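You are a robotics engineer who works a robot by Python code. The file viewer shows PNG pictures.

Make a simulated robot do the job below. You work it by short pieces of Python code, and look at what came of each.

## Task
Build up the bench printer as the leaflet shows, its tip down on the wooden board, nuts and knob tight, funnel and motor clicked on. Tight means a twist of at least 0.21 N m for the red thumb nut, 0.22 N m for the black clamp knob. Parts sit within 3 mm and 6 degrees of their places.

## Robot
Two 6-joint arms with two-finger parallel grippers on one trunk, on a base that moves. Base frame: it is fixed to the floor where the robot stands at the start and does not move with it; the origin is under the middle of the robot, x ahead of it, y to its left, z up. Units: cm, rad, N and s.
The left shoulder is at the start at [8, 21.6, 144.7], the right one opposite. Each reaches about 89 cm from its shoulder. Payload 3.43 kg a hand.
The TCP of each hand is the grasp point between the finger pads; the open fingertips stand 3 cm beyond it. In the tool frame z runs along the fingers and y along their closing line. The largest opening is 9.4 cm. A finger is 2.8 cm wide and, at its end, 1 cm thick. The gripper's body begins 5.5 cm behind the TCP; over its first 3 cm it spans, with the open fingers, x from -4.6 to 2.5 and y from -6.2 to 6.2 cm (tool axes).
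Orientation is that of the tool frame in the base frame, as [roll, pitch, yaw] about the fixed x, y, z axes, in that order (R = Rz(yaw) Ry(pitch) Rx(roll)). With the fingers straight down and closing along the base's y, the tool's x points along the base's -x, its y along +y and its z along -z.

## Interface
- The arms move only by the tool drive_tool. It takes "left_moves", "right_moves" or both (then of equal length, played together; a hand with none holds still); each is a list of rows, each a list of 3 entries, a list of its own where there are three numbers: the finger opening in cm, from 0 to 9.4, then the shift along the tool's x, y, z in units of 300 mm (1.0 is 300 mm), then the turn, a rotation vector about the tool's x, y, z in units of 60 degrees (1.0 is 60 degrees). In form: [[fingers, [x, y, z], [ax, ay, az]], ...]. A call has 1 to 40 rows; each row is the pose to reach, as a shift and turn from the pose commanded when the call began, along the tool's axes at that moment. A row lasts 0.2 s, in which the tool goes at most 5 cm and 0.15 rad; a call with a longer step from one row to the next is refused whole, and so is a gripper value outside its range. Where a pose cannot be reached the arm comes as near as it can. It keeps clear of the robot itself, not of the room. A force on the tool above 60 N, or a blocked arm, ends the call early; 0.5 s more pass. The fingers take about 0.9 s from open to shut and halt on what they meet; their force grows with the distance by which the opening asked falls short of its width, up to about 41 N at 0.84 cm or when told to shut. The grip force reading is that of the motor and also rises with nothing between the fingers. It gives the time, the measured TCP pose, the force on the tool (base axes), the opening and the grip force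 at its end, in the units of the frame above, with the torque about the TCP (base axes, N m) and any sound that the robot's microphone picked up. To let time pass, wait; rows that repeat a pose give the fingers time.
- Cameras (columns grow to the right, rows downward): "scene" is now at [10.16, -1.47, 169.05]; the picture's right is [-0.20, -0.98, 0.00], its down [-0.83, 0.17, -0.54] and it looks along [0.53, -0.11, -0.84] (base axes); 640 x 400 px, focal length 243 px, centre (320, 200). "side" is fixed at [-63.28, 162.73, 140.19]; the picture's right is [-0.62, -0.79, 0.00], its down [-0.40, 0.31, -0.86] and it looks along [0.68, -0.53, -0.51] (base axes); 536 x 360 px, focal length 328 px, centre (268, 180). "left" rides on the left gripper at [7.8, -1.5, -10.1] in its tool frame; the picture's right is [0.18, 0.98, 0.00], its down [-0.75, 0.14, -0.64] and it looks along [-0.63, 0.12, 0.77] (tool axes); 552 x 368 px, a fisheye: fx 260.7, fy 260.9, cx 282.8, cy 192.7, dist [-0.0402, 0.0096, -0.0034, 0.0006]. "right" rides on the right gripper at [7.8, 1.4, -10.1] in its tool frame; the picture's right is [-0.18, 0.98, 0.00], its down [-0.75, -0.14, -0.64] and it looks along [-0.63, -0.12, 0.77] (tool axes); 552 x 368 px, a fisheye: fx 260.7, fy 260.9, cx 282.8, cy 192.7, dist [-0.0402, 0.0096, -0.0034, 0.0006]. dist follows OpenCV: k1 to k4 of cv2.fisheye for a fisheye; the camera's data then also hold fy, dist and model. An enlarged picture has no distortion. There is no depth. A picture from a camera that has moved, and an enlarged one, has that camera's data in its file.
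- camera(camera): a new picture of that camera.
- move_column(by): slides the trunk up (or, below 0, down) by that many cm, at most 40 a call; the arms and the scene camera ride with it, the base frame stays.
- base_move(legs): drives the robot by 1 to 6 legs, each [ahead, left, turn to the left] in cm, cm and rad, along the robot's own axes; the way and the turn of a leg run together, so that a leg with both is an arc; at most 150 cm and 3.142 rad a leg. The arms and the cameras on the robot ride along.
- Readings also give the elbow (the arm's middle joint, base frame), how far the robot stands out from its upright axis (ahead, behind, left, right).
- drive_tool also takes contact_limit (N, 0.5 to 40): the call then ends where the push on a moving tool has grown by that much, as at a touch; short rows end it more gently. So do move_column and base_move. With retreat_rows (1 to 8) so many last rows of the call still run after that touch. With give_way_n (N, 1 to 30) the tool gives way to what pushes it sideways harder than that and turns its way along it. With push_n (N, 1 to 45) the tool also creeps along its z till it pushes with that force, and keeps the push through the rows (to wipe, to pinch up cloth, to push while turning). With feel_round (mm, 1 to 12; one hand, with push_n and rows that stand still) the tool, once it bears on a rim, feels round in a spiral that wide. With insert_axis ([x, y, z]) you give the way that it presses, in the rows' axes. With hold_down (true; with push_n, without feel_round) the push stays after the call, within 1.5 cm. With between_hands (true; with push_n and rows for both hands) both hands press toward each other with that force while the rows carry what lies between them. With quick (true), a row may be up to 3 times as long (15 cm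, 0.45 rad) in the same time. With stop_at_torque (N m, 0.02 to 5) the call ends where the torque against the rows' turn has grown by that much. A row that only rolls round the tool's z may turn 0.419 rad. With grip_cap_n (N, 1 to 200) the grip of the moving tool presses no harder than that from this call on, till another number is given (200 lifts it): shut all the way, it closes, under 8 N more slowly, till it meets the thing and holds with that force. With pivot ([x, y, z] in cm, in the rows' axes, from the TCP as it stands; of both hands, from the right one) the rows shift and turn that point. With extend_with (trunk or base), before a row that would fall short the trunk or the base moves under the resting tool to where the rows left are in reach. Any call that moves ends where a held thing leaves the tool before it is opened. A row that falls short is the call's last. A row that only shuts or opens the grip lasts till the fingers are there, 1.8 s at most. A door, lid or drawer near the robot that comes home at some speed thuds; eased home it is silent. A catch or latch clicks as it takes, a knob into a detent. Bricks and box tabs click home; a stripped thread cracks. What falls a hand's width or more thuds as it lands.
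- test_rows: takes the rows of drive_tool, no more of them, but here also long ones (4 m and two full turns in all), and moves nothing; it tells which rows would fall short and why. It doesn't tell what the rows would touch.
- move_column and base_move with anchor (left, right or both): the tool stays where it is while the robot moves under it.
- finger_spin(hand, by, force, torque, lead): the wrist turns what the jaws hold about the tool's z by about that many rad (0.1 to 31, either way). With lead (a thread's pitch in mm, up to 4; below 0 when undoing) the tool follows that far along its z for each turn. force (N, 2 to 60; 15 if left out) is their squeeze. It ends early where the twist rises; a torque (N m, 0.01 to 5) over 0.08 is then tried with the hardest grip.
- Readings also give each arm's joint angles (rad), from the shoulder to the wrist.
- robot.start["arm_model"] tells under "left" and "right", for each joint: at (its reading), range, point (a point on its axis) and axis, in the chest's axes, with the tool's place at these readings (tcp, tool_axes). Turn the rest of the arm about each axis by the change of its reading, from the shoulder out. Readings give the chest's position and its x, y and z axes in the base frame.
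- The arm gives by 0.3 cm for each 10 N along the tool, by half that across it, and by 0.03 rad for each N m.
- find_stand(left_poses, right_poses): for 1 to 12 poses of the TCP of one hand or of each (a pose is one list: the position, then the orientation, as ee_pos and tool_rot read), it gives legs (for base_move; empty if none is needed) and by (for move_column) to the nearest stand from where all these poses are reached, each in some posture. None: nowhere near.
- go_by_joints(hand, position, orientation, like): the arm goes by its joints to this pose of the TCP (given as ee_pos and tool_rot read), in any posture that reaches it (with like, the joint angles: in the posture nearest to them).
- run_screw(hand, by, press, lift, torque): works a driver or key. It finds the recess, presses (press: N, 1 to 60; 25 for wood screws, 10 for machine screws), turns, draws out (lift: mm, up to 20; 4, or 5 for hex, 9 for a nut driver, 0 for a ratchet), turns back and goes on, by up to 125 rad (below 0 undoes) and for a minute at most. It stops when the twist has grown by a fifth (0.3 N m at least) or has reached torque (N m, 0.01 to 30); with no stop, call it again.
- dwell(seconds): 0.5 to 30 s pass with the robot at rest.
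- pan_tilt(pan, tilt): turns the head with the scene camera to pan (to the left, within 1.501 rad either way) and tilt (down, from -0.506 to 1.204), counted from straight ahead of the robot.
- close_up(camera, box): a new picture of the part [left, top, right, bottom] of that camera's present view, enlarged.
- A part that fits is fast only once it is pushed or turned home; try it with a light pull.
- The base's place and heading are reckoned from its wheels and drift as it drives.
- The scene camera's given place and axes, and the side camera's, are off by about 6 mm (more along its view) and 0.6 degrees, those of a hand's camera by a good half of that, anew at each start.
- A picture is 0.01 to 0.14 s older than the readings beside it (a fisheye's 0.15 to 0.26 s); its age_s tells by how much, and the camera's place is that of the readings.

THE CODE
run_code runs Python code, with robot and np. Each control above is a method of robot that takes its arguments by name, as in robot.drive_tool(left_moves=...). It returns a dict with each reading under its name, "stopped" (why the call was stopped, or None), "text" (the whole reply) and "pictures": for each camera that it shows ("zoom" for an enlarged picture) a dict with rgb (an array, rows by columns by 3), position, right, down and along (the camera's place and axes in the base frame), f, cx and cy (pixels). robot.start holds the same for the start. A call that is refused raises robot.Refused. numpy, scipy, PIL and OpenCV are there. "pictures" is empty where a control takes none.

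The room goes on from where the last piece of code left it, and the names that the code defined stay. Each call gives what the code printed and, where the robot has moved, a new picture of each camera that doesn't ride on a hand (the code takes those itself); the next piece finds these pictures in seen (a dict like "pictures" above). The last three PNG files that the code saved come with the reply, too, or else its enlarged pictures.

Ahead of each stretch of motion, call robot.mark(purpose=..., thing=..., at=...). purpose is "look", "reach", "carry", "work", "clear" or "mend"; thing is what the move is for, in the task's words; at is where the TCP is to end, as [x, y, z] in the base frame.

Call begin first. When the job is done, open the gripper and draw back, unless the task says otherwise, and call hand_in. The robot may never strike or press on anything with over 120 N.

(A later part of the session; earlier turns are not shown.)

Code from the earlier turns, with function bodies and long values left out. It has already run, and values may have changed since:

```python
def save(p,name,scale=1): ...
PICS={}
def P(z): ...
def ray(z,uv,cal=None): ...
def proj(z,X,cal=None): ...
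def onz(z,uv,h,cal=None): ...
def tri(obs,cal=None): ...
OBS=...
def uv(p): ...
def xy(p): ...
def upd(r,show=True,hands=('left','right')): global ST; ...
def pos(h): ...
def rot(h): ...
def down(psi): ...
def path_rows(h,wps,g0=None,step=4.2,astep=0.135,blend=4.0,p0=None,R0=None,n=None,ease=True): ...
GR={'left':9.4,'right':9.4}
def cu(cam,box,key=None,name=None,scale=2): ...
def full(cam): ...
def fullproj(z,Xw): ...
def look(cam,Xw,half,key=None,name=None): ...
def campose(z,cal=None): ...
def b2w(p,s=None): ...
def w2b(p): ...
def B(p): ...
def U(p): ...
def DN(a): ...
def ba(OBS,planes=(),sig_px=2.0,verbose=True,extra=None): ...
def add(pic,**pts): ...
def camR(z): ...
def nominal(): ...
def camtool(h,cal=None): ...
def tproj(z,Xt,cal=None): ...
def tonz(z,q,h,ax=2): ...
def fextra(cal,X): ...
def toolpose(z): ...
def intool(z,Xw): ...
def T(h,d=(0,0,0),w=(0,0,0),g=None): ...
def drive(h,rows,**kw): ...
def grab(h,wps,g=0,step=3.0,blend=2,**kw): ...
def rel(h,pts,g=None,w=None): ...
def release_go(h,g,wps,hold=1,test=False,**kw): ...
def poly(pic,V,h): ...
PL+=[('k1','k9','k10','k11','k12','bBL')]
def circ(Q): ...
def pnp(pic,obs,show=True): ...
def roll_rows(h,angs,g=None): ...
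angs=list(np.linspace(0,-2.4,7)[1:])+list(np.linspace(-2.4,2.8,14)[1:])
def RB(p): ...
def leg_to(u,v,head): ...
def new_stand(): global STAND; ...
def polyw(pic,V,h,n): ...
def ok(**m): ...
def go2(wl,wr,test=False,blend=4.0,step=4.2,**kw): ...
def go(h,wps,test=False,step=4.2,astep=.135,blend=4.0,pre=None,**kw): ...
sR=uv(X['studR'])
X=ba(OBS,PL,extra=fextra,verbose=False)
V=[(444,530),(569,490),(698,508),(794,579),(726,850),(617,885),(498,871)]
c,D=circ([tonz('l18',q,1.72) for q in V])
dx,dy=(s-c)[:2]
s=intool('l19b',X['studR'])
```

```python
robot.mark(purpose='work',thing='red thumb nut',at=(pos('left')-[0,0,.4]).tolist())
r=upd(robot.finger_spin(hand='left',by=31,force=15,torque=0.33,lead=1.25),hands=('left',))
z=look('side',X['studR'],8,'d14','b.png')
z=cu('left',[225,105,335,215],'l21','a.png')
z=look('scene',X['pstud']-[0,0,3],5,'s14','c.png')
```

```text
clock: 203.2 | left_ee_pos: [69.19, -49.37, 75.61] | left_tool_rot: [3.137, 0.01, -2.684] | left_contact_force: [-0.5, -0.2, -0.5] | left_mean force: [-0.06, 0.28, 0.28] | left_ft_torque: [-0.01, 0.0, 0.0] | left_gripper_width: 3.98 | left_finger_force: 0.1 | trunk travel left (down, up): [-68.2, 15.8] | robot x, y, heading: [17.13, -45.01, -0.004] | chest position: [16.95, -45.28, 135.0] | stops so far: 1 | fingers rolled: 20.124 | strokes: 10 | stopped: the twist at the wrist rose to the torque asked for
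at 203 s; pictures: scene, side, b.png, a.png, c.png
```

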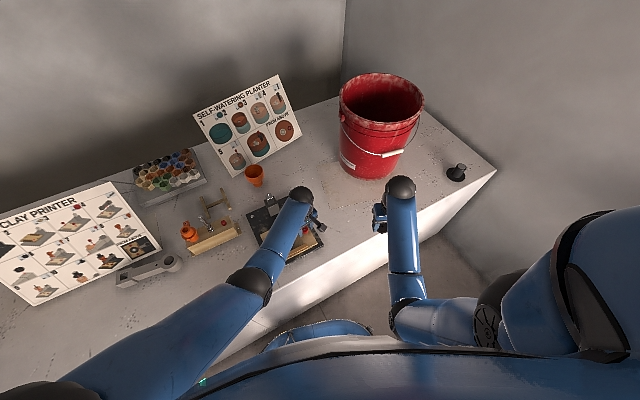

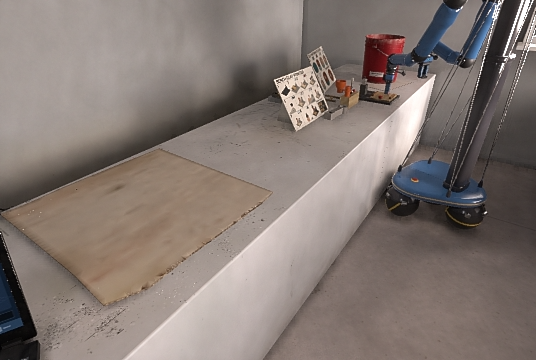

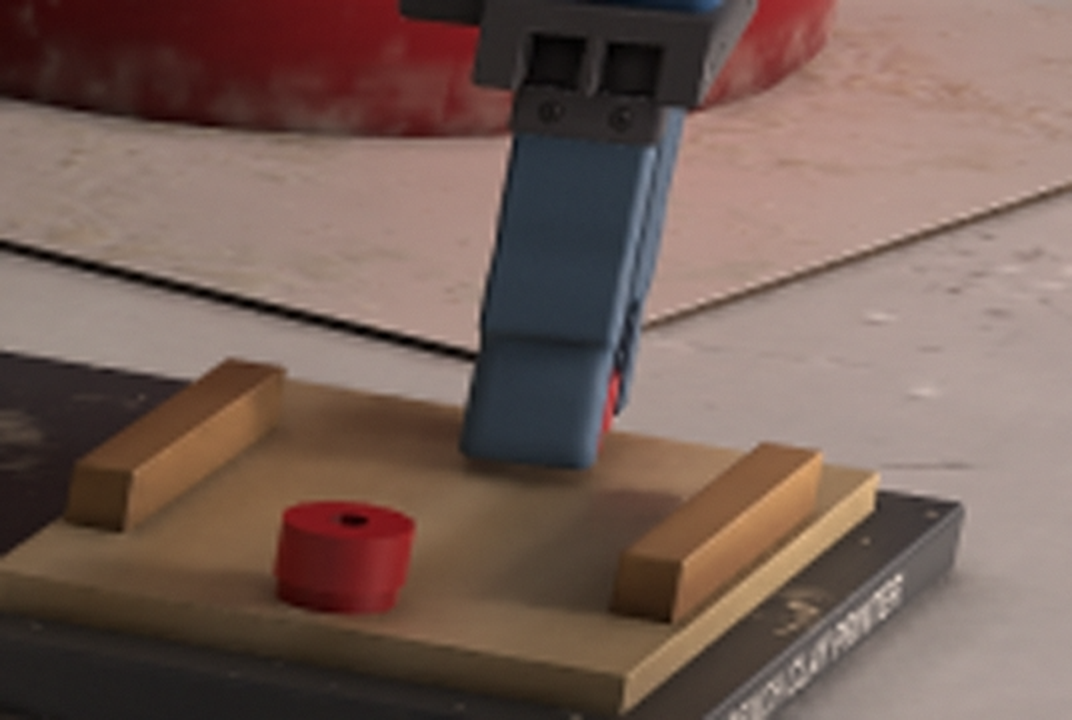

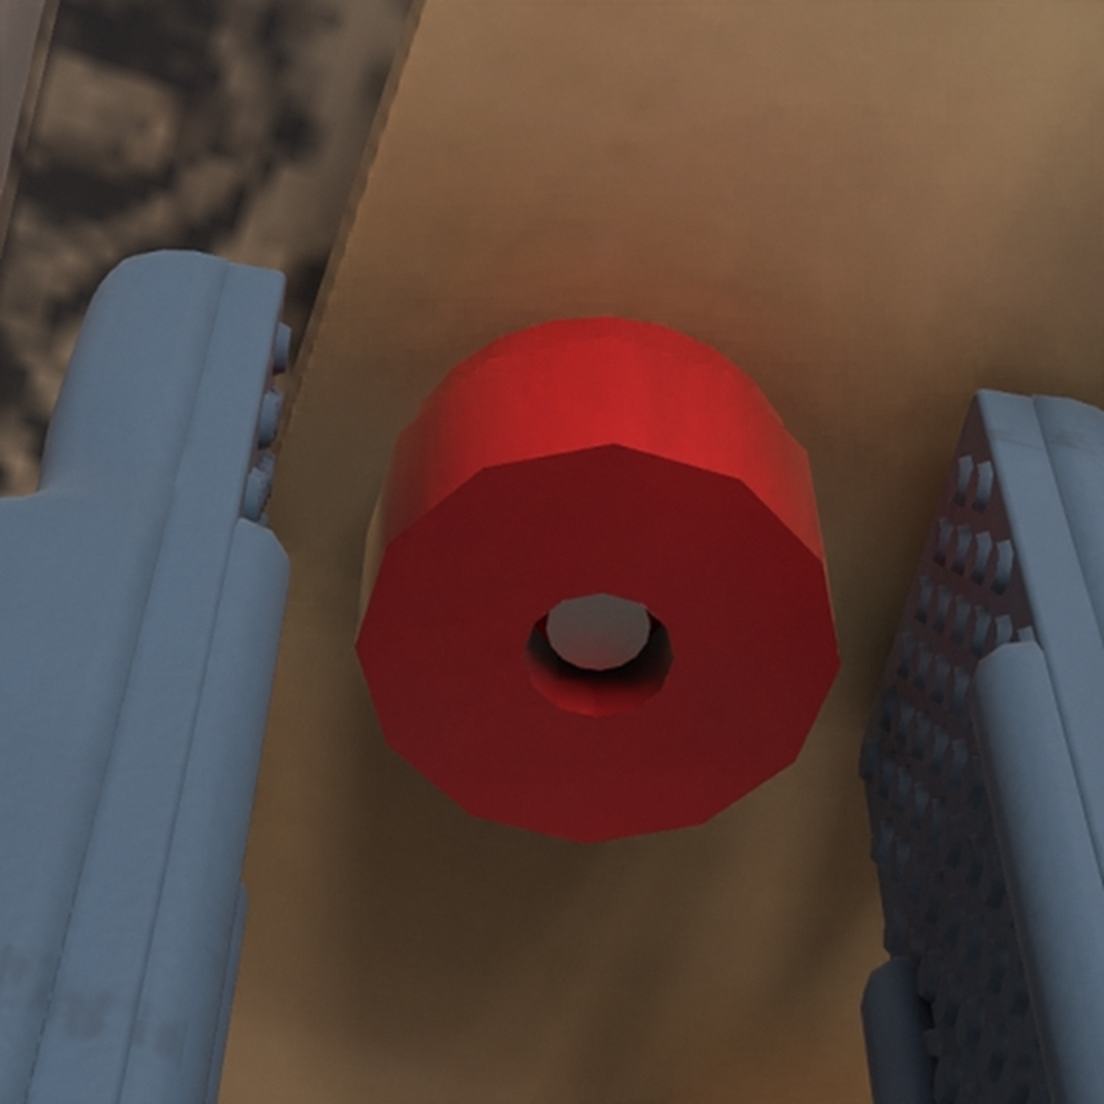

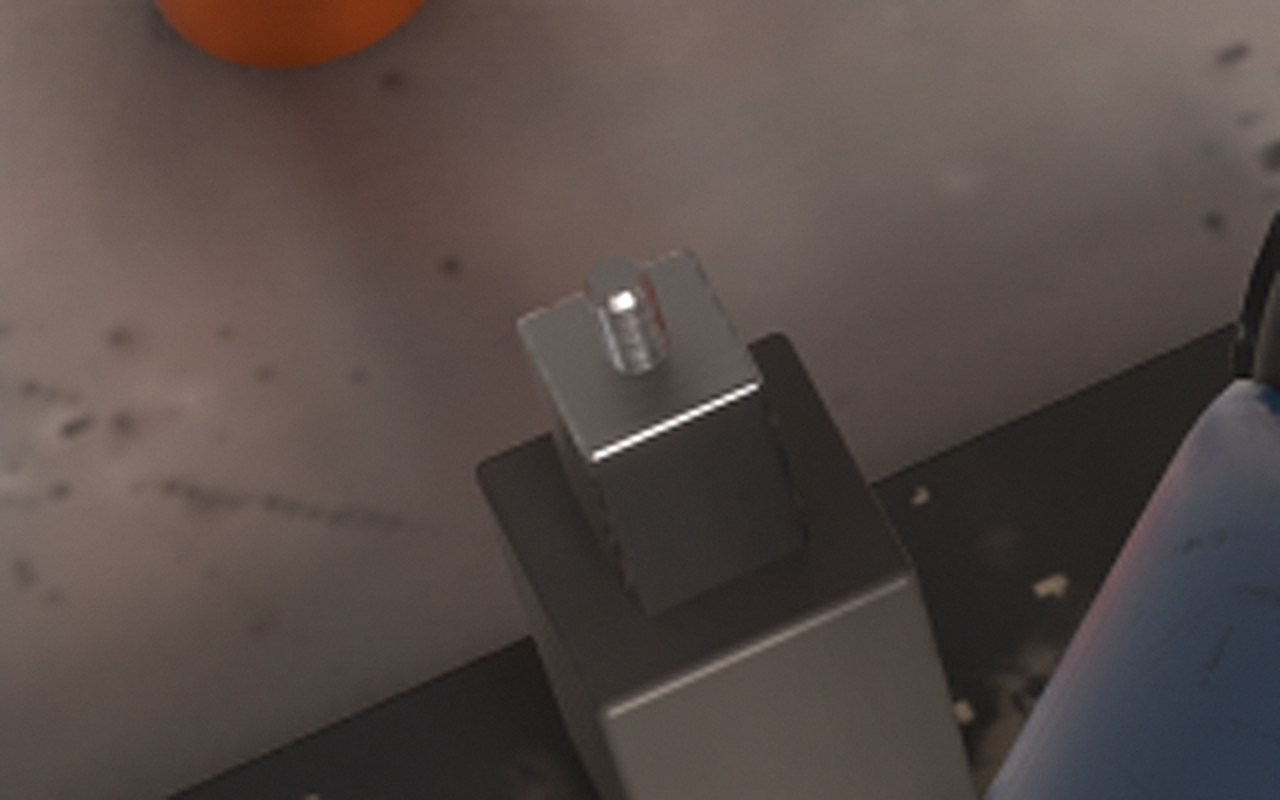

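```python
GR['left']=4.0
rg=uv(X['ring']); sq=(uv(X['aC1'])+uv(X['aC2']))/2; d=(sq-rg); Lr=np.linalg.norm(d); d/=Lr; aa=np.degrees(np.arctan2(d[1],d[0])); print(rg,sq,Lr,aa)
gp=sq-7.3*d; p=U(pos('left'))
robot.mark(purpose='reach',thing='grey arm',at=B([gp[0],gp[1],75]).tolist())
go('left',[(B([p[0],p[1],84]),None,None),(B([52,-24,85]),DN(-80),6.0),(B([gp[0],gp[1],84]),DN(aa-180),None),(B([gp[0],gp[1],79]),None,None)],blend=6)
z=cu('left',[170,10,400,250],'l22','a.png')
z=look('scene',xy([56,-61,75]),15,'s15','b.png')
```

```text
[ 64.07  -19.868  74.015] [66.073 -5.025 74.015] 14.977555330432148 82.3129337204436
clock: 207.4 | left_ee_pos: [66.06, 8.41, 79.26] | left_tool_rot: [-3.136, 0.0, 1.737] | left_contact_force: [-0.4, -0.4, 0.4] | left_ft_torque: [0.03, -0.01, 0.0] | left_gripper_width: 6.06 | left_finger_force: 0.1 | left joints allow a turn about the tool's z of: [0.873, -5.061] | trunk travel left (down, up): [-68.2, 15.8] | robot x, y, heading: [17.13, -45.01, -0.004] | chest position: [16.96, -45.26, 135.0] | stops so far: 1
at 207 s; pictures: scene, side, a.png, b.png
```

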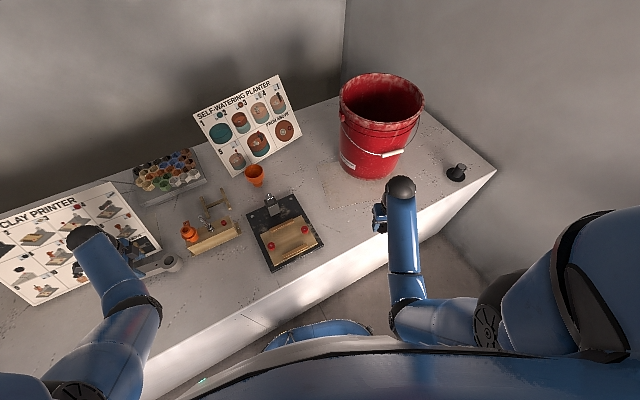

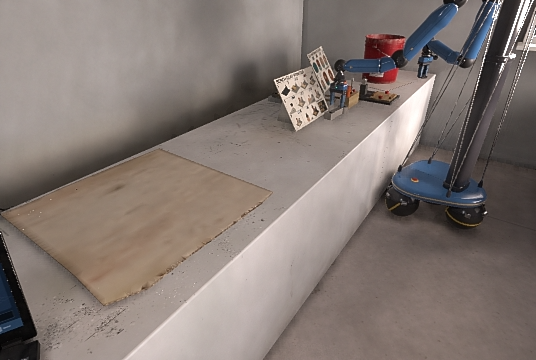

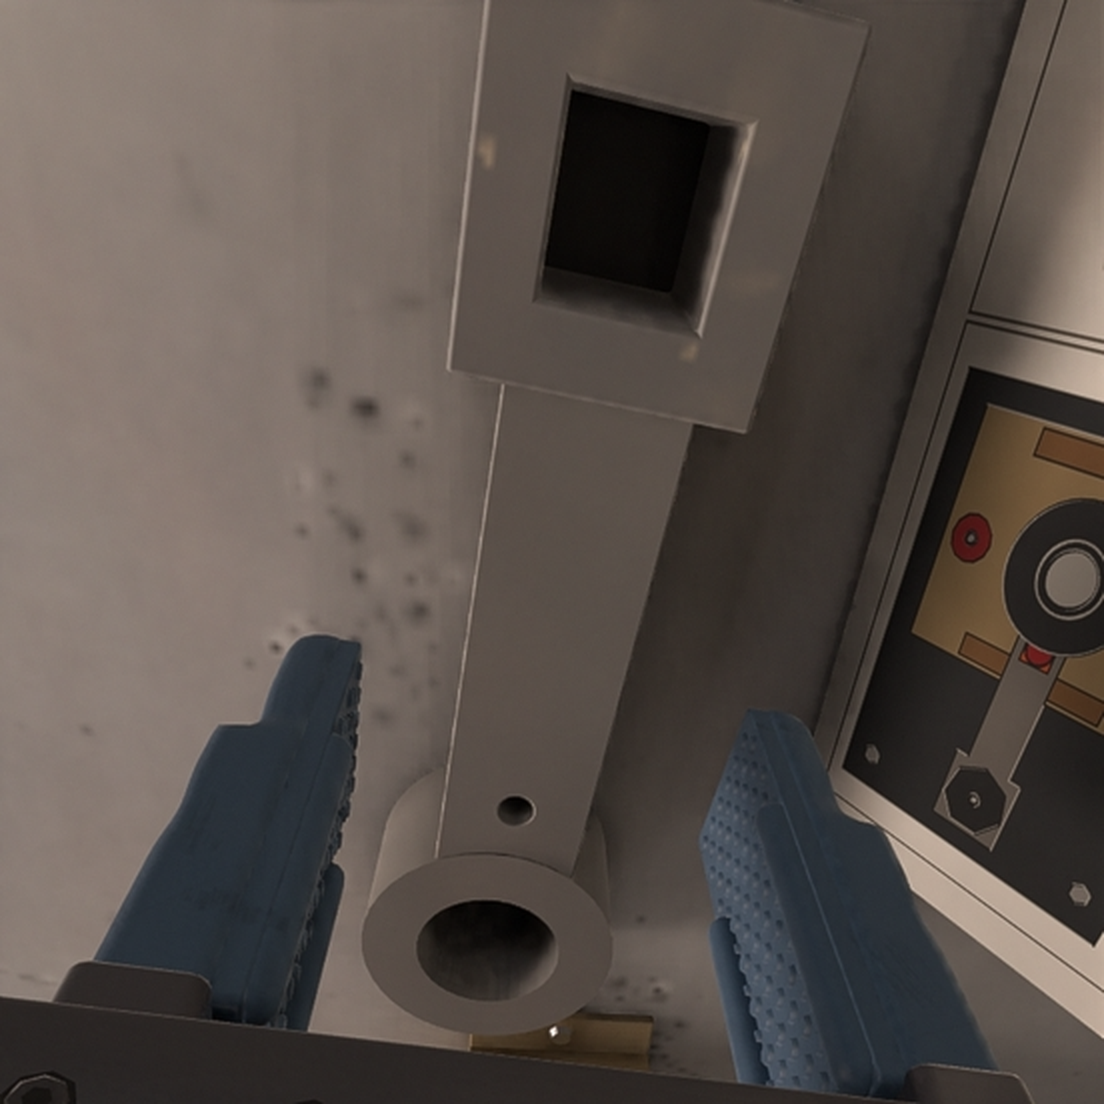

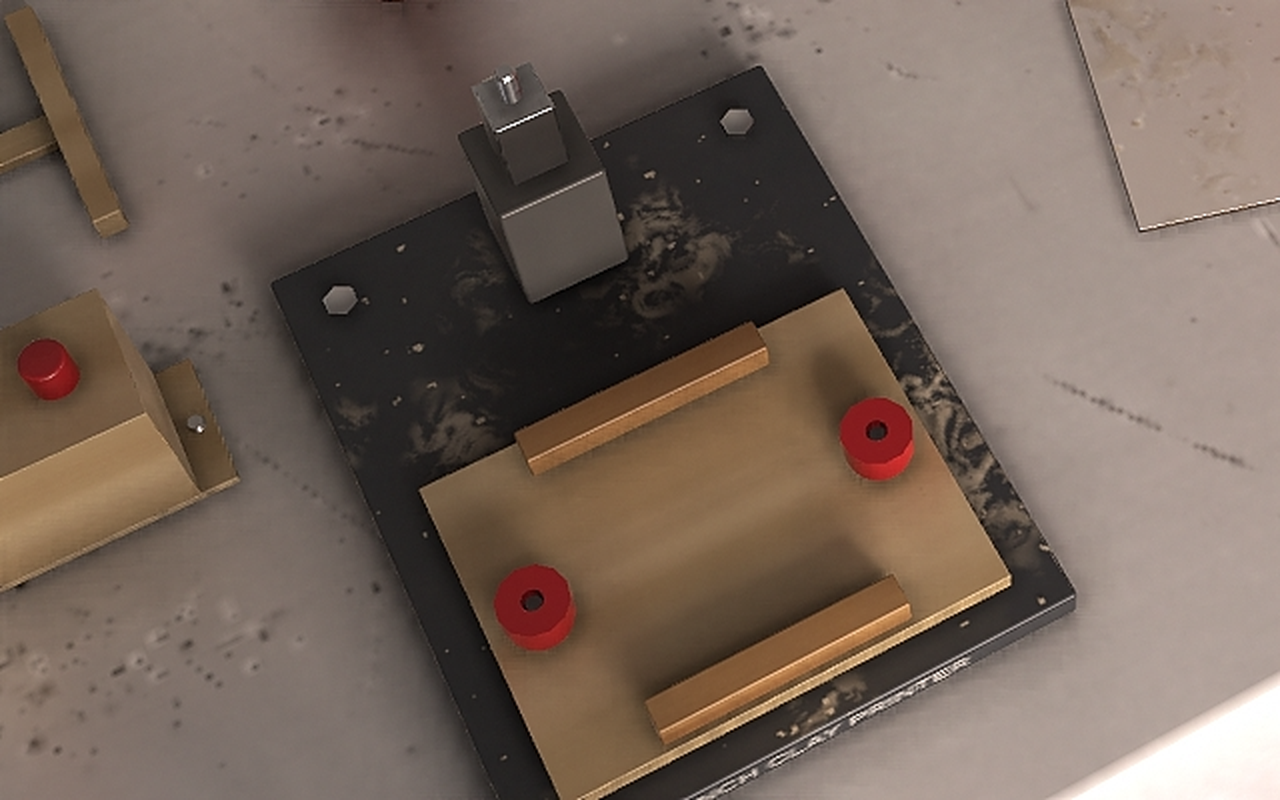

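```python
pnp('l22',dict(pinhole=(517,810),ring=(487,952),aC2=(747,432)))
for k in('ring','pinhole','aC1','aC2'): print(k,intool('l22',X[k]))
h=intool('l22',X['aC2'])[2]
print('hole top',[tonz('l22',q,h) for q in[(567,73),(759,121),(701,340),(533,302)]])
print('hole bottom',[tonz('l22',q,h+4) for q in[(709,125),(671,292)]])
print('bar',[tonz('l22',q,h+.05) for q in[(501,384),(438,856),(692,425),(575,874)]])
print('ring in',circ([tonz('l22',q,h) for q in[(416,947),(490,900),(557,952),(485,1001)]]))
print(toolpose('l22')[1].as_euler('xyz'),uv(toolpose('l22')[0]))
ten={'tNL':{'s14':(592,461),'l18b':(888,1002),'lf94':(560,472),'sC':(507,105)},'tNR':{'s14':(760,384),'l18b':(796,1028),'lf94':(494,476),'sC':(555,84)},'sNL':{'s14':(606,716),'l18b':(831,861),'l1':(695,1009),'sC':(487,188)},'sNR':{'s14':(913,574),'l18b':(689,917),'l1':(542,1024),'sC':(571,150)}}
for k,o in ten.items(): print(k,uv(tri(o)[0]),tri(o)[1])
```

```text
view [-0.107 -0.08   0.679] [-0.062 -0.003  0.009] res [-2.4  2.5  1.3  0.6  0.8 -1.5]
ring [-7.708  0.089  5.854]
pinhole [-3.411  0.024  5.854]
aC1 [ 9.732 -2.381  5.857]
aC2 [4.806 2.484 5.839]
hole top [array([ 8.53 , -1.282,  5.839]), array([8.528, 1.369, 5.839]), array([5.901, 1.359, 5.839]), array([ 5.919, -1.264,  5.839])]
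hole bottom [array([8.447, 1.288, 9.839]), array([6.017, 1.312, 9.839])]
bar [array([ 4.733, -1.564,  5.889]), array([-4.939, -1.47 ,  5.889]), array([4.71 , 1.58 , 5.889]), array([-4.891,  1.675,  5.889])]
ring in (array([-7.714,  0.049,  5.839]), np.float64(3.47))
[-3.138  0.     1.738] [ 65.053 -12.22   79.866]
tNL [ 64.997 -60.122  82.328] [0.11, 0.06, 0.07, 0.1]
tNR [ 64.906 -62.389  82.39 ] [0.06, 0.04, 0.06, 0.06]
sNL [ 64.015 -59.132  78.455] [0.11, 0.03, 0.05, 0.04]
sNR [ 63.982 -63.396  78.499] [0.06, 0.03, 0.03, 0.03]
at 207 s; pictures: none, as the robot has not moved
```

```python
z=cu('left',[170,10,400,250],'l23','a.png'); print(z['position'],PICS['l22']['pos0'],z['age_s']); z['t']=207.9
r=robot.camera(camera='left'); print(r['text'])
```

```text
[63.48 15.68 89.19] [63.48 15.68 89.19] 0.194
taken
at 207 s; pictures: a.png
```

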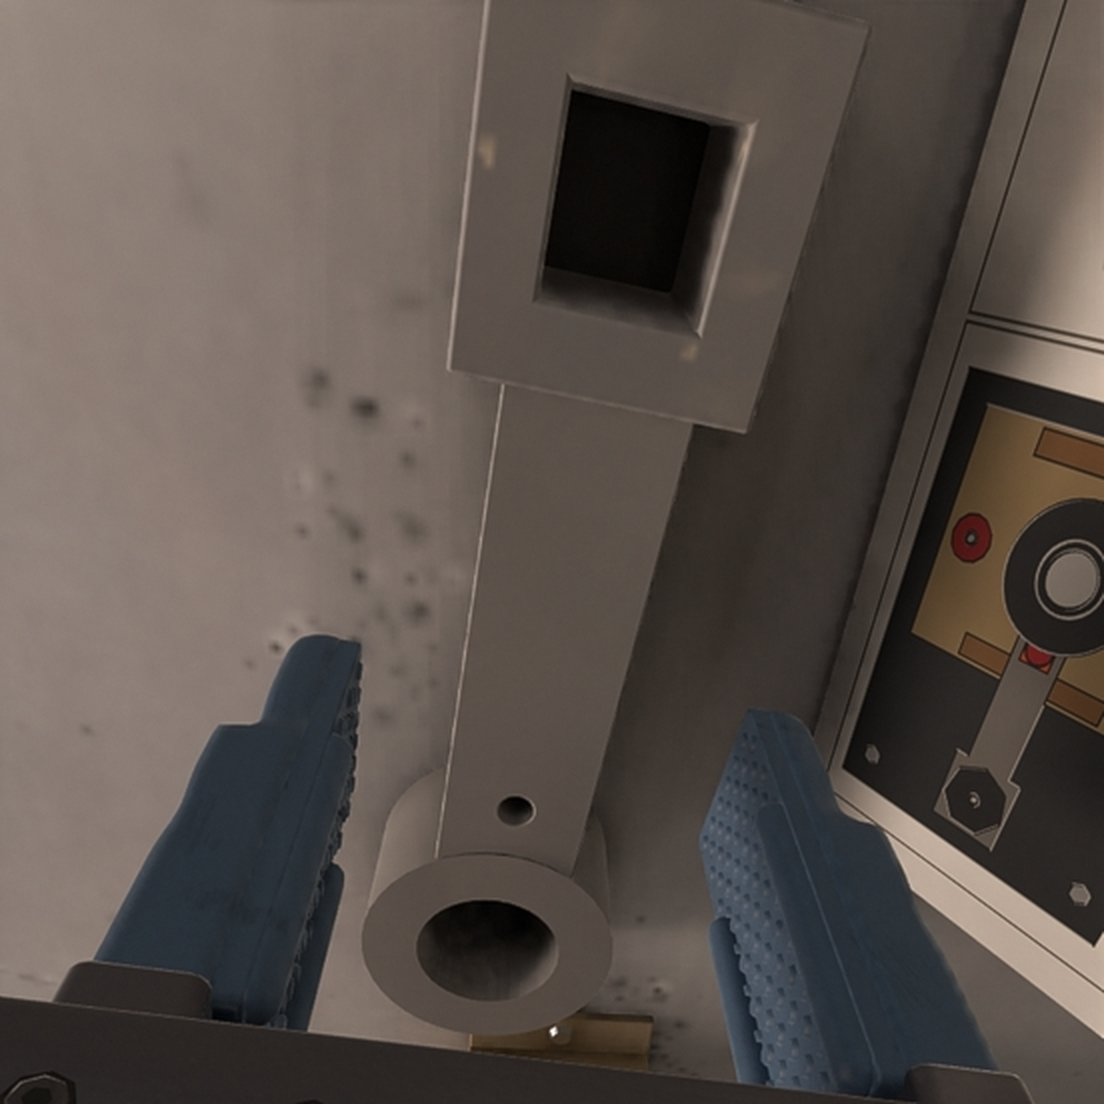

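```python
PICS.pop('l23')
def soften(rows):
    """split the last step so that the hand is nearly still when a picture is taken"""
    a=rows[-2] if len(rows)>1 else [rows[-1][0],[0,0,0],[0,0,0]]; b=rows[-1]
    mid=[b[0],(np.array(a[1])*.1+np.array(b[1])*.9).tolist(),(np.array(a[2])*.1+np.array(b[2])*.9).tolist()]
    return rows[:-1]+[mid,b]
def go(h,wps,test=False,step=4.2,astep=.135,blend=4.0,pre=None,**kw):
    rows=soften(path_rows(h,wps,step=step,astep=astep,blend=blend,g0=pre))
    if pre is not None: rows=[[pre,[0,0,0],[0,0,0]]]+rows
    if 'extend_with' not in kw: ok(**{h+'_moves':rows})
    if test: print(len(rows),'rows ok'); return
    return drive(h,rows,**kw)
robot.mark(purpose='reach',thing='grey arm',at=T('left',(0,.05,4.05))[0].tolist())
grab('left',[T('left',(0,.05,4.05),(0,0,-.005))])
z=cu('left',[180,0,400,215],'l24','a.png')
ps=uv(X['pstud']); p=U(pos('left'))
tg=np.array([ps[0]-7.25,ps[1]+.04,90.2])
wps=[(B([p[0],p[1],83]),None,None),(B([51,-20,87]),DN(-110),None),(B([50,-45,90.5]),DN(-160),None),(B([tg[0]-3,tg[1],91.5]),DN(-180.35),None),(B(tg),None,None)]
go('left',wps,test=True,blend=6)
```

```text
clock: 209.6 | left_ee_pos: [66.18, 8.14, 75.17] | left_tool_rot: [-3.138, -0.002, 1.737] | left_contact_force: [-0.7, -0.7, -0.3] | left_ft_torque: [0.05, -0.04, 0.02] | left_gripper_width: 3.14 | left_finger_force: 41.1 | left joints allow a turn about the tool's z of: [0.873, -5.061] | trunk travel left (down, up): [-68.2, 15.8] | robot x, y, heading: [17.13, -45.01, -0.004] | chest position: [16.96, -45.25, 135.0] | stops so far: 1
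Traceback (most recent call last):
  File "code47", line 19, in <module>
    go('left',wps,test=True,blend=6)
    ~~^^^^^^^^^^^^^^^^^^^^^^^^^^^^^^
  File "code47", line 10, in go
    if 'extend_with' not in kw: ok(**{h+'_moves':rows})
                                ~~^^^^^^^^^^^^^^^^^^^^^
  File "code36", line 4, in ok
    if 'every row is in reach' not in t: raise RuntimeError(t)
                                         ^^^^^^^^^^^^^^^^^^^^^
RuntimeError: left hand would fall short: row 10, 11, 12, 13, 14, 15 (row 10: joint 5 at its end (1 is at the shoulder); short by 1.3 cm and 0.035 rad; another posture of the arm reaches the last pose; with extend_with the robot looks for a place from which the rows are in reach)
at 210 s; pictures: scene, side, a.png
```

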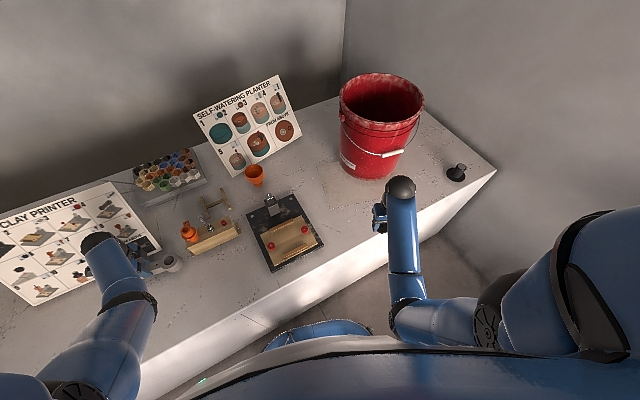

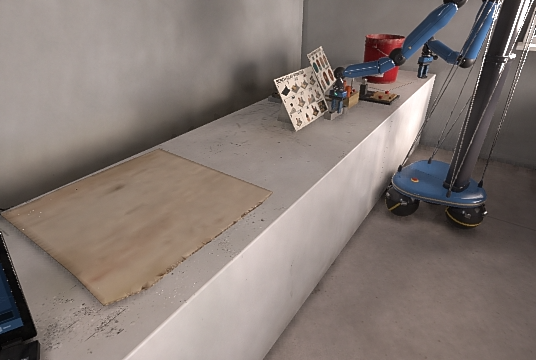

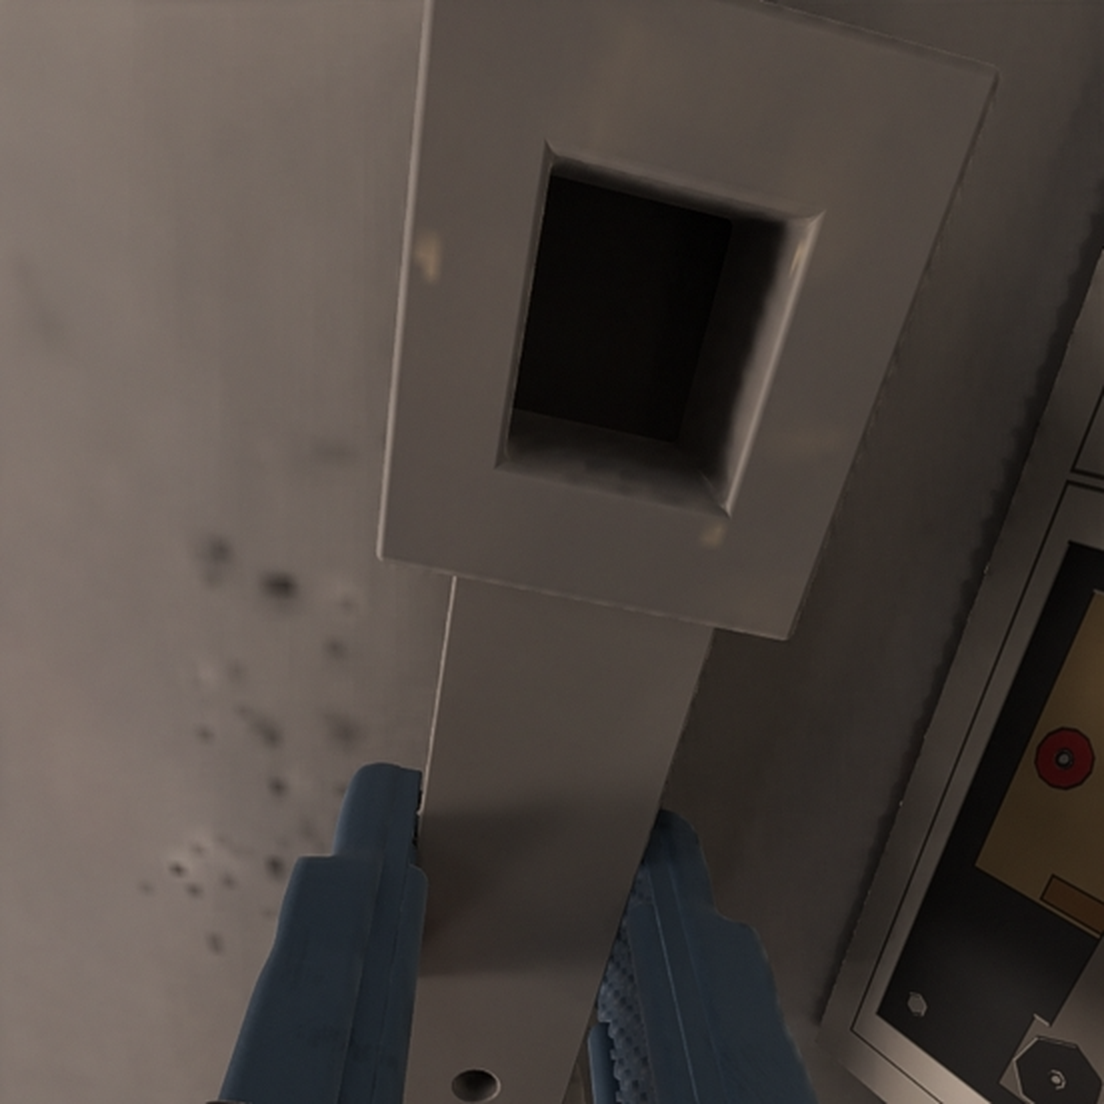

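```python
H=np.array([tonz('l24',q,1.15) for q in[(547,140),(827,211),(731,520),(495,468)]]); print(H,H.mean(0))
hc=H.mean(0)
tg=np.array([ps[0]-hc[0],ps[1]+.04+hc[1],89.8])
wps=[(B([p[0],p[1],82]),None,None),(B([52,-19,85]),DN(-108),None),(B([49.5,-47,87]),DN(-160),None),(B([53,tg[1]+1,91]),DN(-180.35),None),(B(tg+[0,0,1.2]),None,None),(B(tg),None,None)]
robot.mark(purpose='carry',thing='grey arm',at=B([tg[0],tg[1],83.6]).tolist())
go('left',wps,blend=5)
z=cu('left',[180,0,400,215],'l25','a.png')
z=look('side',X['pstud']-[5,0,0],14,'d15','b.png')
z=cu('left',[250,0,350,90],'l25b','c.png')
```

```text
[[ 8.621 -1.322  1.15 ]
 [ 8.621  1.348  1.15 ]
 [ 5.946  1.346  1.15 ]
 [ 5.971 -1.329  1.15 ]] [7.29  0.011 1.15 ]
clock: 214.5 | left_ee_pos: [74.71, -40.1, 89.86] | left_tool_rot: [-3.138, 0.0, 0.3] | left_contact_force: [1.1, 0.1, -5.0] | left_ft_torque: [-0.04, -0.01, 0.02] | left_gripper_width: 3.14 | left_finger_force: 40.9 | left joints allow a turn about the tool's z of: [0.349, -5.411] | trunk travel left (down, up): [-68.2, 15.8] | robot x, y, heading: [17.13, -45.01, -0.004] | chest position: [17.0, -45.28, 135.0] | stops so far: 1
at 215 s; pictures: scene, side, a.png, b.png, c.png
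```

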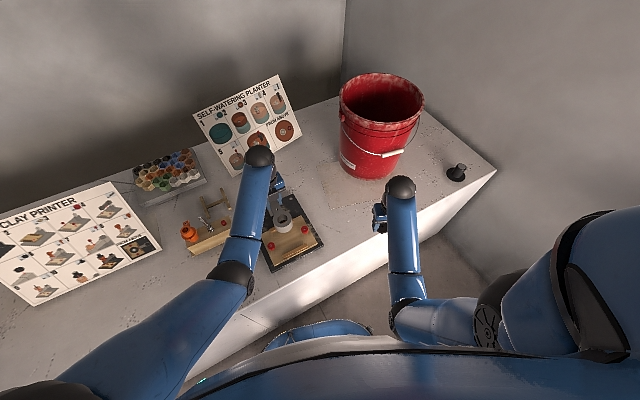

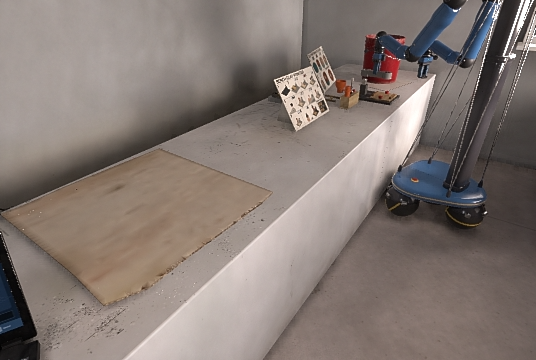

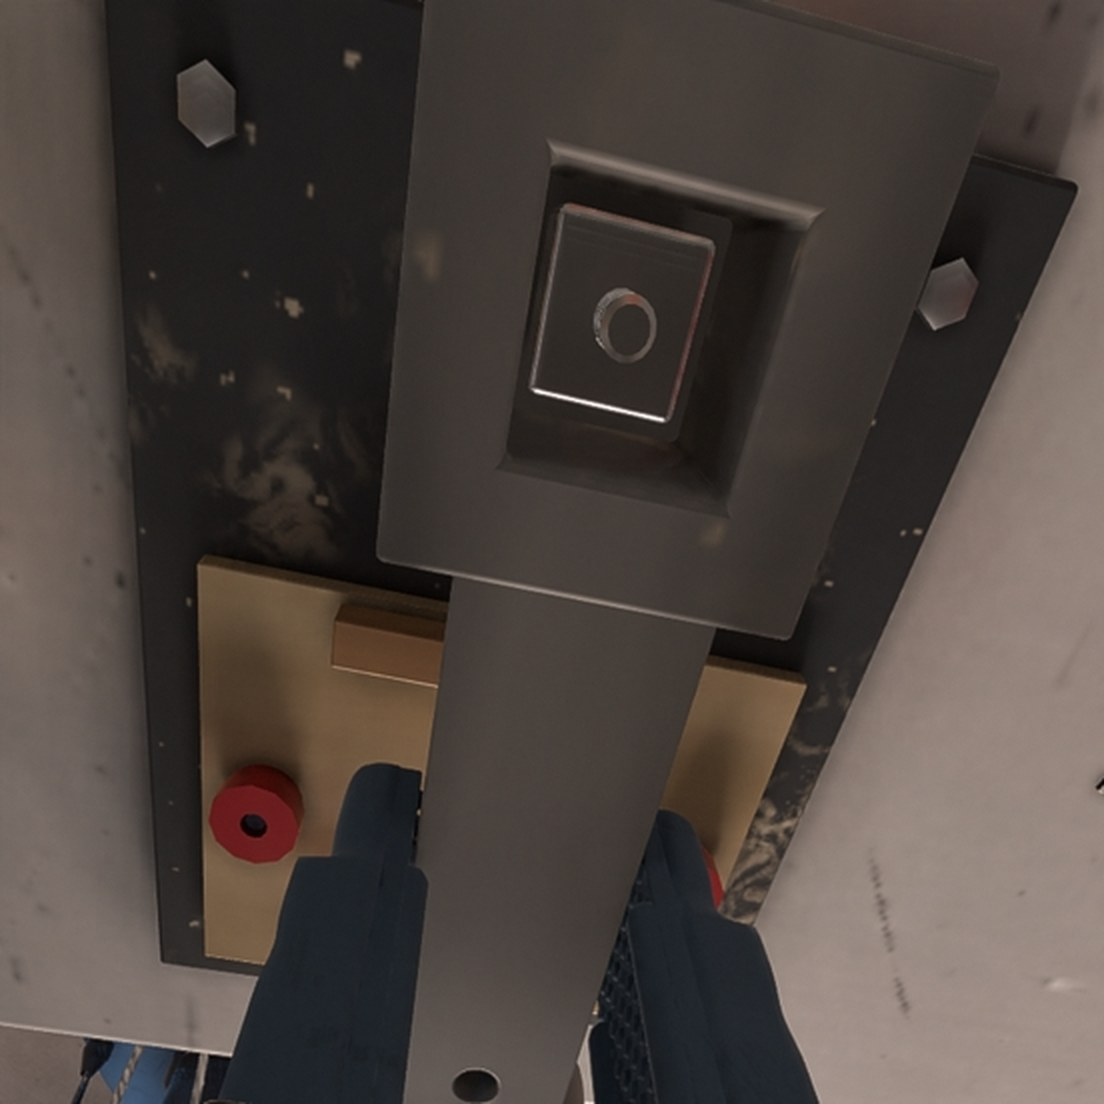

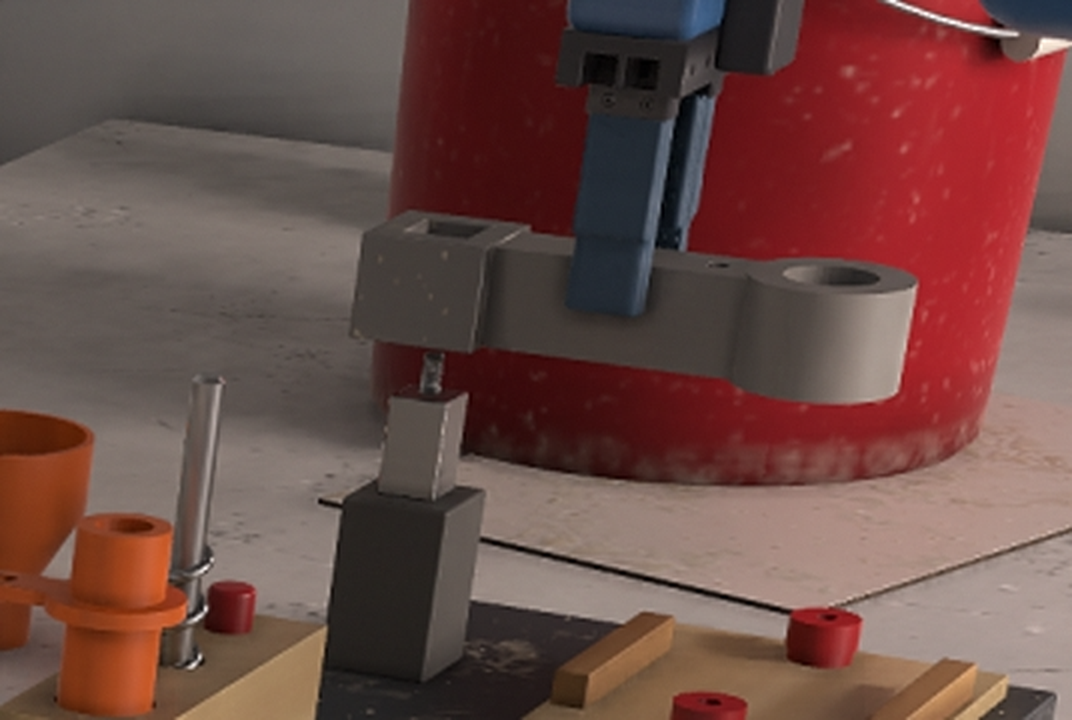

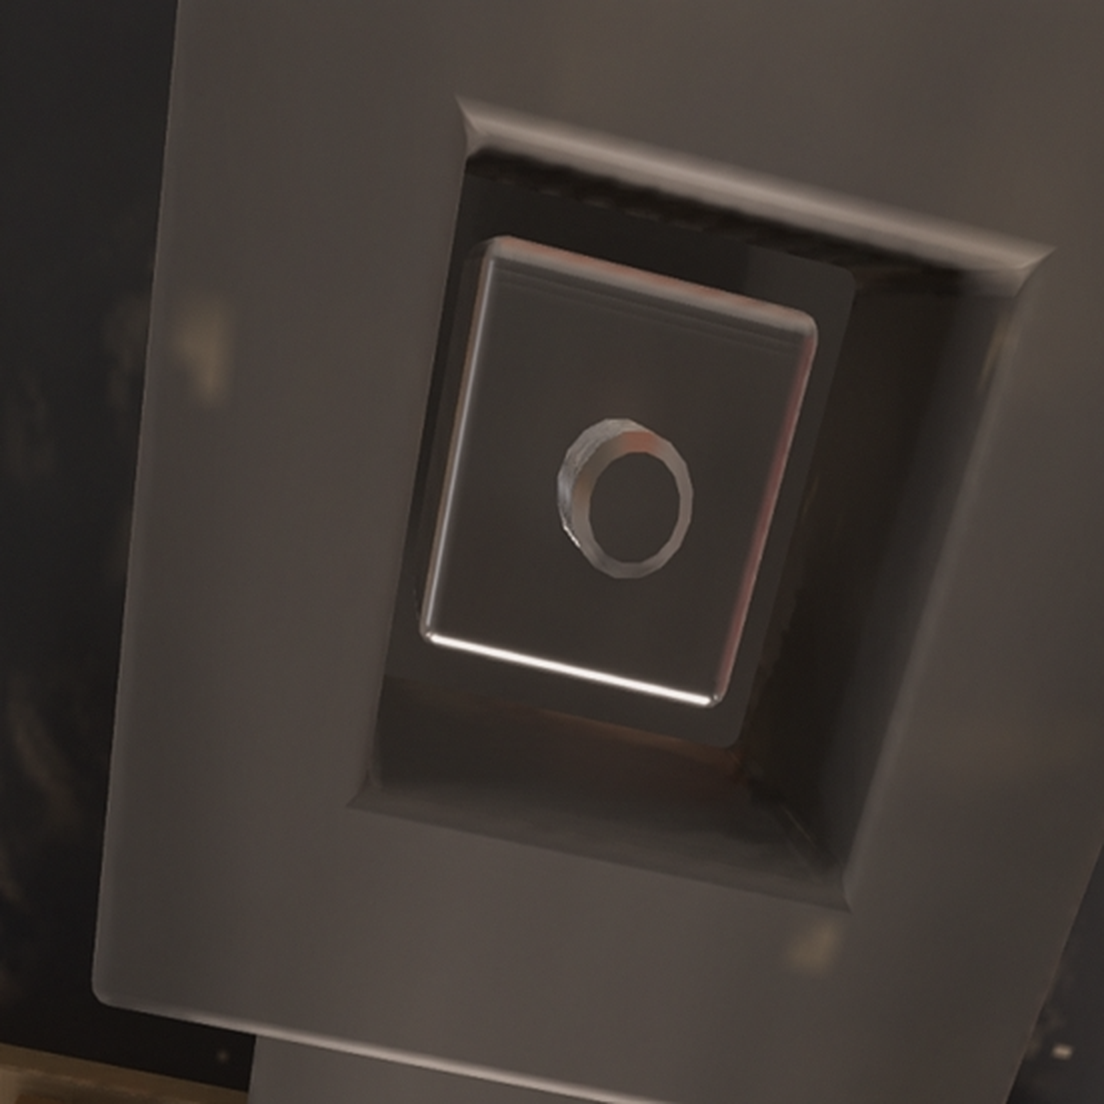

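```python
pnp('l25',dict(boltL=(206,103),boltR=(948,296),k6=(292,307),k11=(352,59),k12=(189,602),k10=(176,869),k9=(195,923),bFL=(160,963),pstud=(629,330)))
s=intool('l25',X['pstud']); print(s,tonz('l25b',(635,508),s[2]),toolpose('l25')[1].as_euler('xyz'),uv(toolpose('l25')[0]))
for e in [[(520,239),(800,309)],[(815,345),(728,680)],[(440,645),(700,707)],[(478,265),(421,615)]]:
    a,b=[tonz('l25b',q,s[2]+1.65) for q in e]; print(a,b,np.degrees(np.arctan2(*(b-a)[[1,0]])))
print([tonz('l25b',q,5.1) for q in[(856,270),(735,749)]],[tonz('l25b',q,1.25) for q in[(464,175),(382,680)]])
print(np.array([tonz('l25b',q,1.15) for q in[(455,93),(1060,247),(852,912),(347,806)]]))
```

```text
view [-0.086  0.063  0.054] [-0.049 -0.106  0.092] res [ 0.1  2.2  1.3 -2.7  1.2  0.   1.  -1.9  0.4 -0.3 -0.8 -0.  -1.   0.5  0.9  0.3 -2.1  1.4]
[7.125 0.312 5.911] [7.148 0.344 5.911] [-3.139 -0.002  0.303] [ 59.    -60.952  89.856]
[ 8.354 -0.621  7.561] [8.349 1.364 7.561] 90.16221125238238
[8.182 1.529 7.561] [6.154 1.52  7.561] -179.74074894182144
[ 5.975 -0.681  7.561] [5.945 1.36  7.561] 90.83583039368511
[ 8.17  -0.872  7.561] [ 6.135 -0.859  7.561] 179.64473807216808
[array([8.536, 1.225, 5.1  ]), array([6.045, 1.253, 5.1  ])] [array([ 8.401, -1.246,  1.25 ]), array([ 6.512, -1.25 ,  1.25 ])]
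[[ 8.643 -1.34   1.15 ]
 [ 8.642  1.348  1.15 ]
 [ 5.96   1.339  1.15 ]
 [ 5.961 -1.326  1.15 ]]
at 215 s; pictures: none, as the robot has not moved
```

```python
robot.mark(purpose='carry',thing='grey arm',at=T('left',(-.14,.33,6.3))[0].tolist())
r=drive('left',rel('left',[(-.14,.33,d) for d in (.5,1.3,2.0,2.25,2.5,2.8,3.3,3.8,4.3,4.8,5.3,5.8,6.1,6.35,6.6)]),contact_limit=7)
z=cu('left',[250,0,350,90],'l26','a.png')
z=look('side',X['pstud']-[5,0,0],14,'d16','b.png')
```

```text
clock: 218.0 | left_ee_pos: [74.64, -40.54, 83.54] | left_tool_rot: [-3.141, -0.006, 0.301] | left_contact_force: [0.7, 0.0, -0.1] | left_ft_torque: [0.21, -0.23, 0.0] | left_gripper_width: 3.14 | left_finger_force: 40.8 | left joints allow a turn about the tool's z of: [0.349, -5.411] | trunk travel left (down, up): [-68.2, 15.8] | robot x, y, heading: [17.13, -45.01, -0.004] | chest position: [16.9, -45.2, 135.12] | stops so far: 1
at 218 s; pictures: scene, side, a.png, b.png
```

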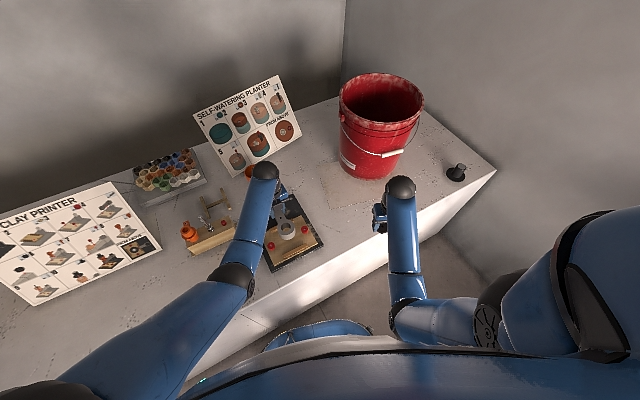

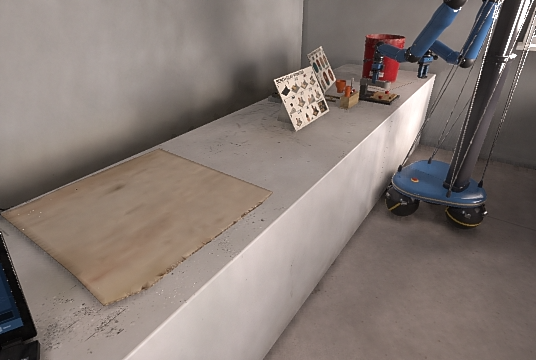

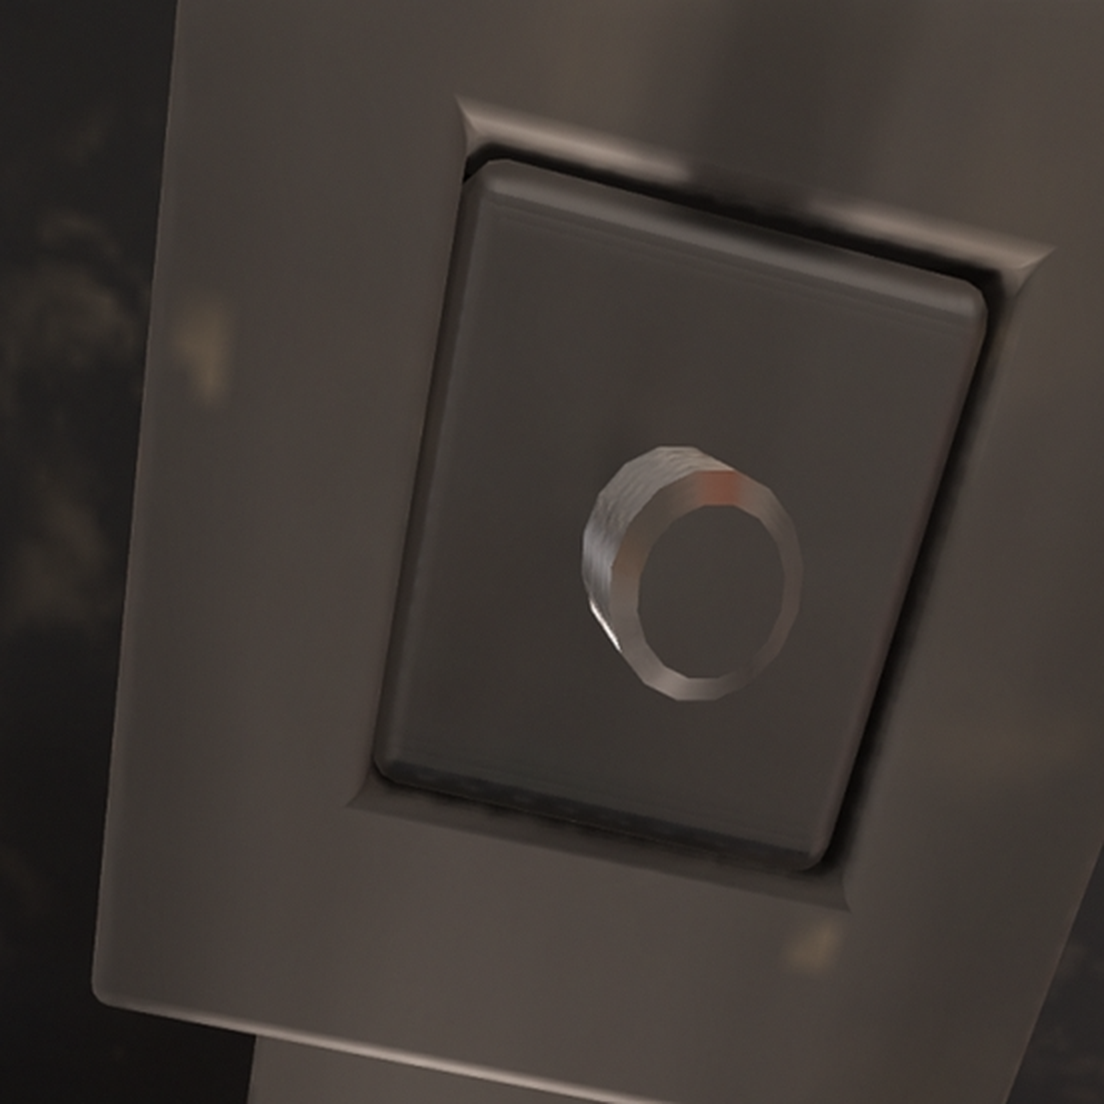

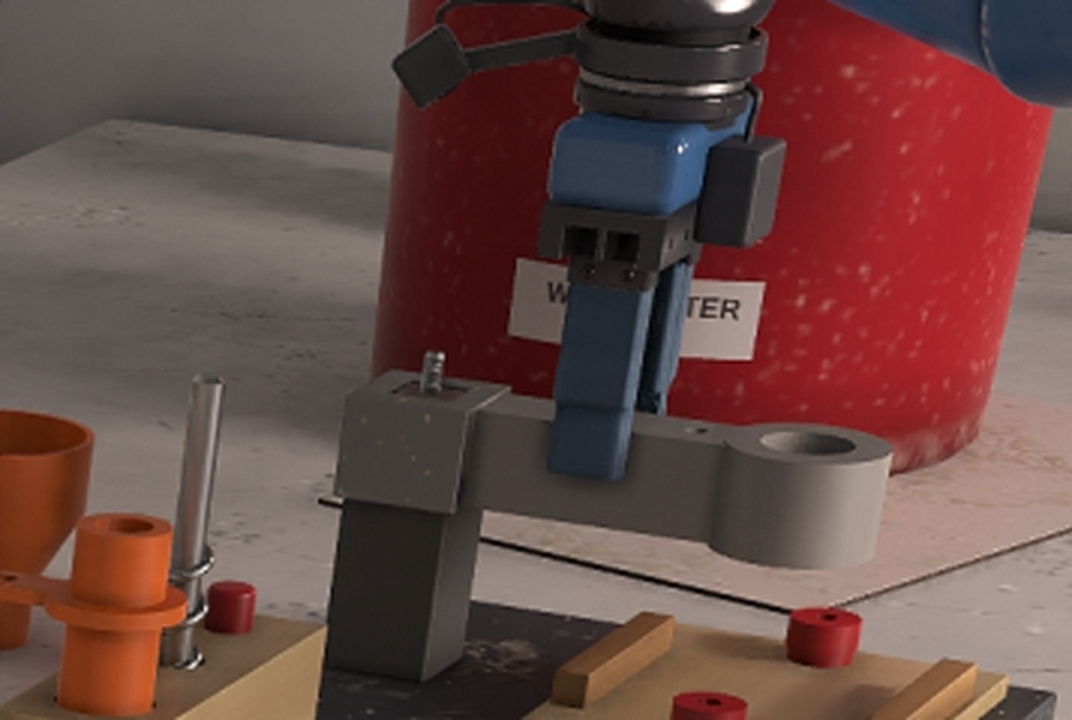

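```python
br=uv(X['barrel']); p=U(pos('left')); pr=U(pos('right'))
wl=[(B([p[0],p[1],92.5]),None,None),(B([65,-46,93.5]),DN(-150),None),(B([br[0],br[1],93.3]),DN(-135),None)]
wr=[(B([44,-88,90]),None,None),(B([60,-74,99]),DN(0),None),(B([ps[0],ps[1],100]),DN(9),None)]
n=max(len(path_rows('left',wl,g0=5.6)),len(path_rows('right',wr)))
a=[[5.6,[0,0,0],[0,0,0]]]+path_rows('left',wl,g0=5.6,n=n); b=[[0,[0,0,0],[0,0,0]]]+path_rows('right',wr,n=n)
pa=np.array([pos('left')+rot('left').apply(np.array(r_[1])*30) for r_ in a]); pb=np.array([pos('right')+rot('right').apply(np.array(r_[1])*30) for r_ in b])
print(np.linalg.norm((pa-pb)[:,:2],axis=1))
ok(left_moves=a,right_moves=b)
robot.mark(purpose='carry',thing='black clamp knob',at=B([ps[0],ps[1],87.3]).tolist())
upd(robot.drive_tool(left_moves=a,right_moves=b)); GR['left']=5.6
upd(robot.move_column(by=-5.7))
z=cu('right',[215,85,355,225],'r5','a.png')
z=cu('right',[140,0,420,240],'r5b','b.png')
z=cu('left',[190,80,390,240],'l27','c.png')
```

```text
[38.172 36.698 33.857 31.991 31.773 31.675 31.654 31.725 31.912 31.927 31.544 31.066 30.652 30.469]
Traceback (most recent call last):
  File "code51", line 8, in <module>
    ok(left_moves=a,right_moves=b)
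    ~~^^^^^^^^^^^^^^^^^^^^^^^^^^^^
  File "code36", line 4, in ok
    if 'every row is in reach' not in t: raise RuntimeError(t)
                                         ^^^^^^^^^^^^^^^^^^^^^
RuntimeError: right hand would fall short: row 7, 8, 9 (row 7: joint 5 at its end (1 is at the shoulder); short by 4.1 cm and 0.07 rad; another posture of the arm reaches the last pose; with extend_with the robot looks for a place from which the rows are in reach)
at 218 s; pictures: scene, side
```

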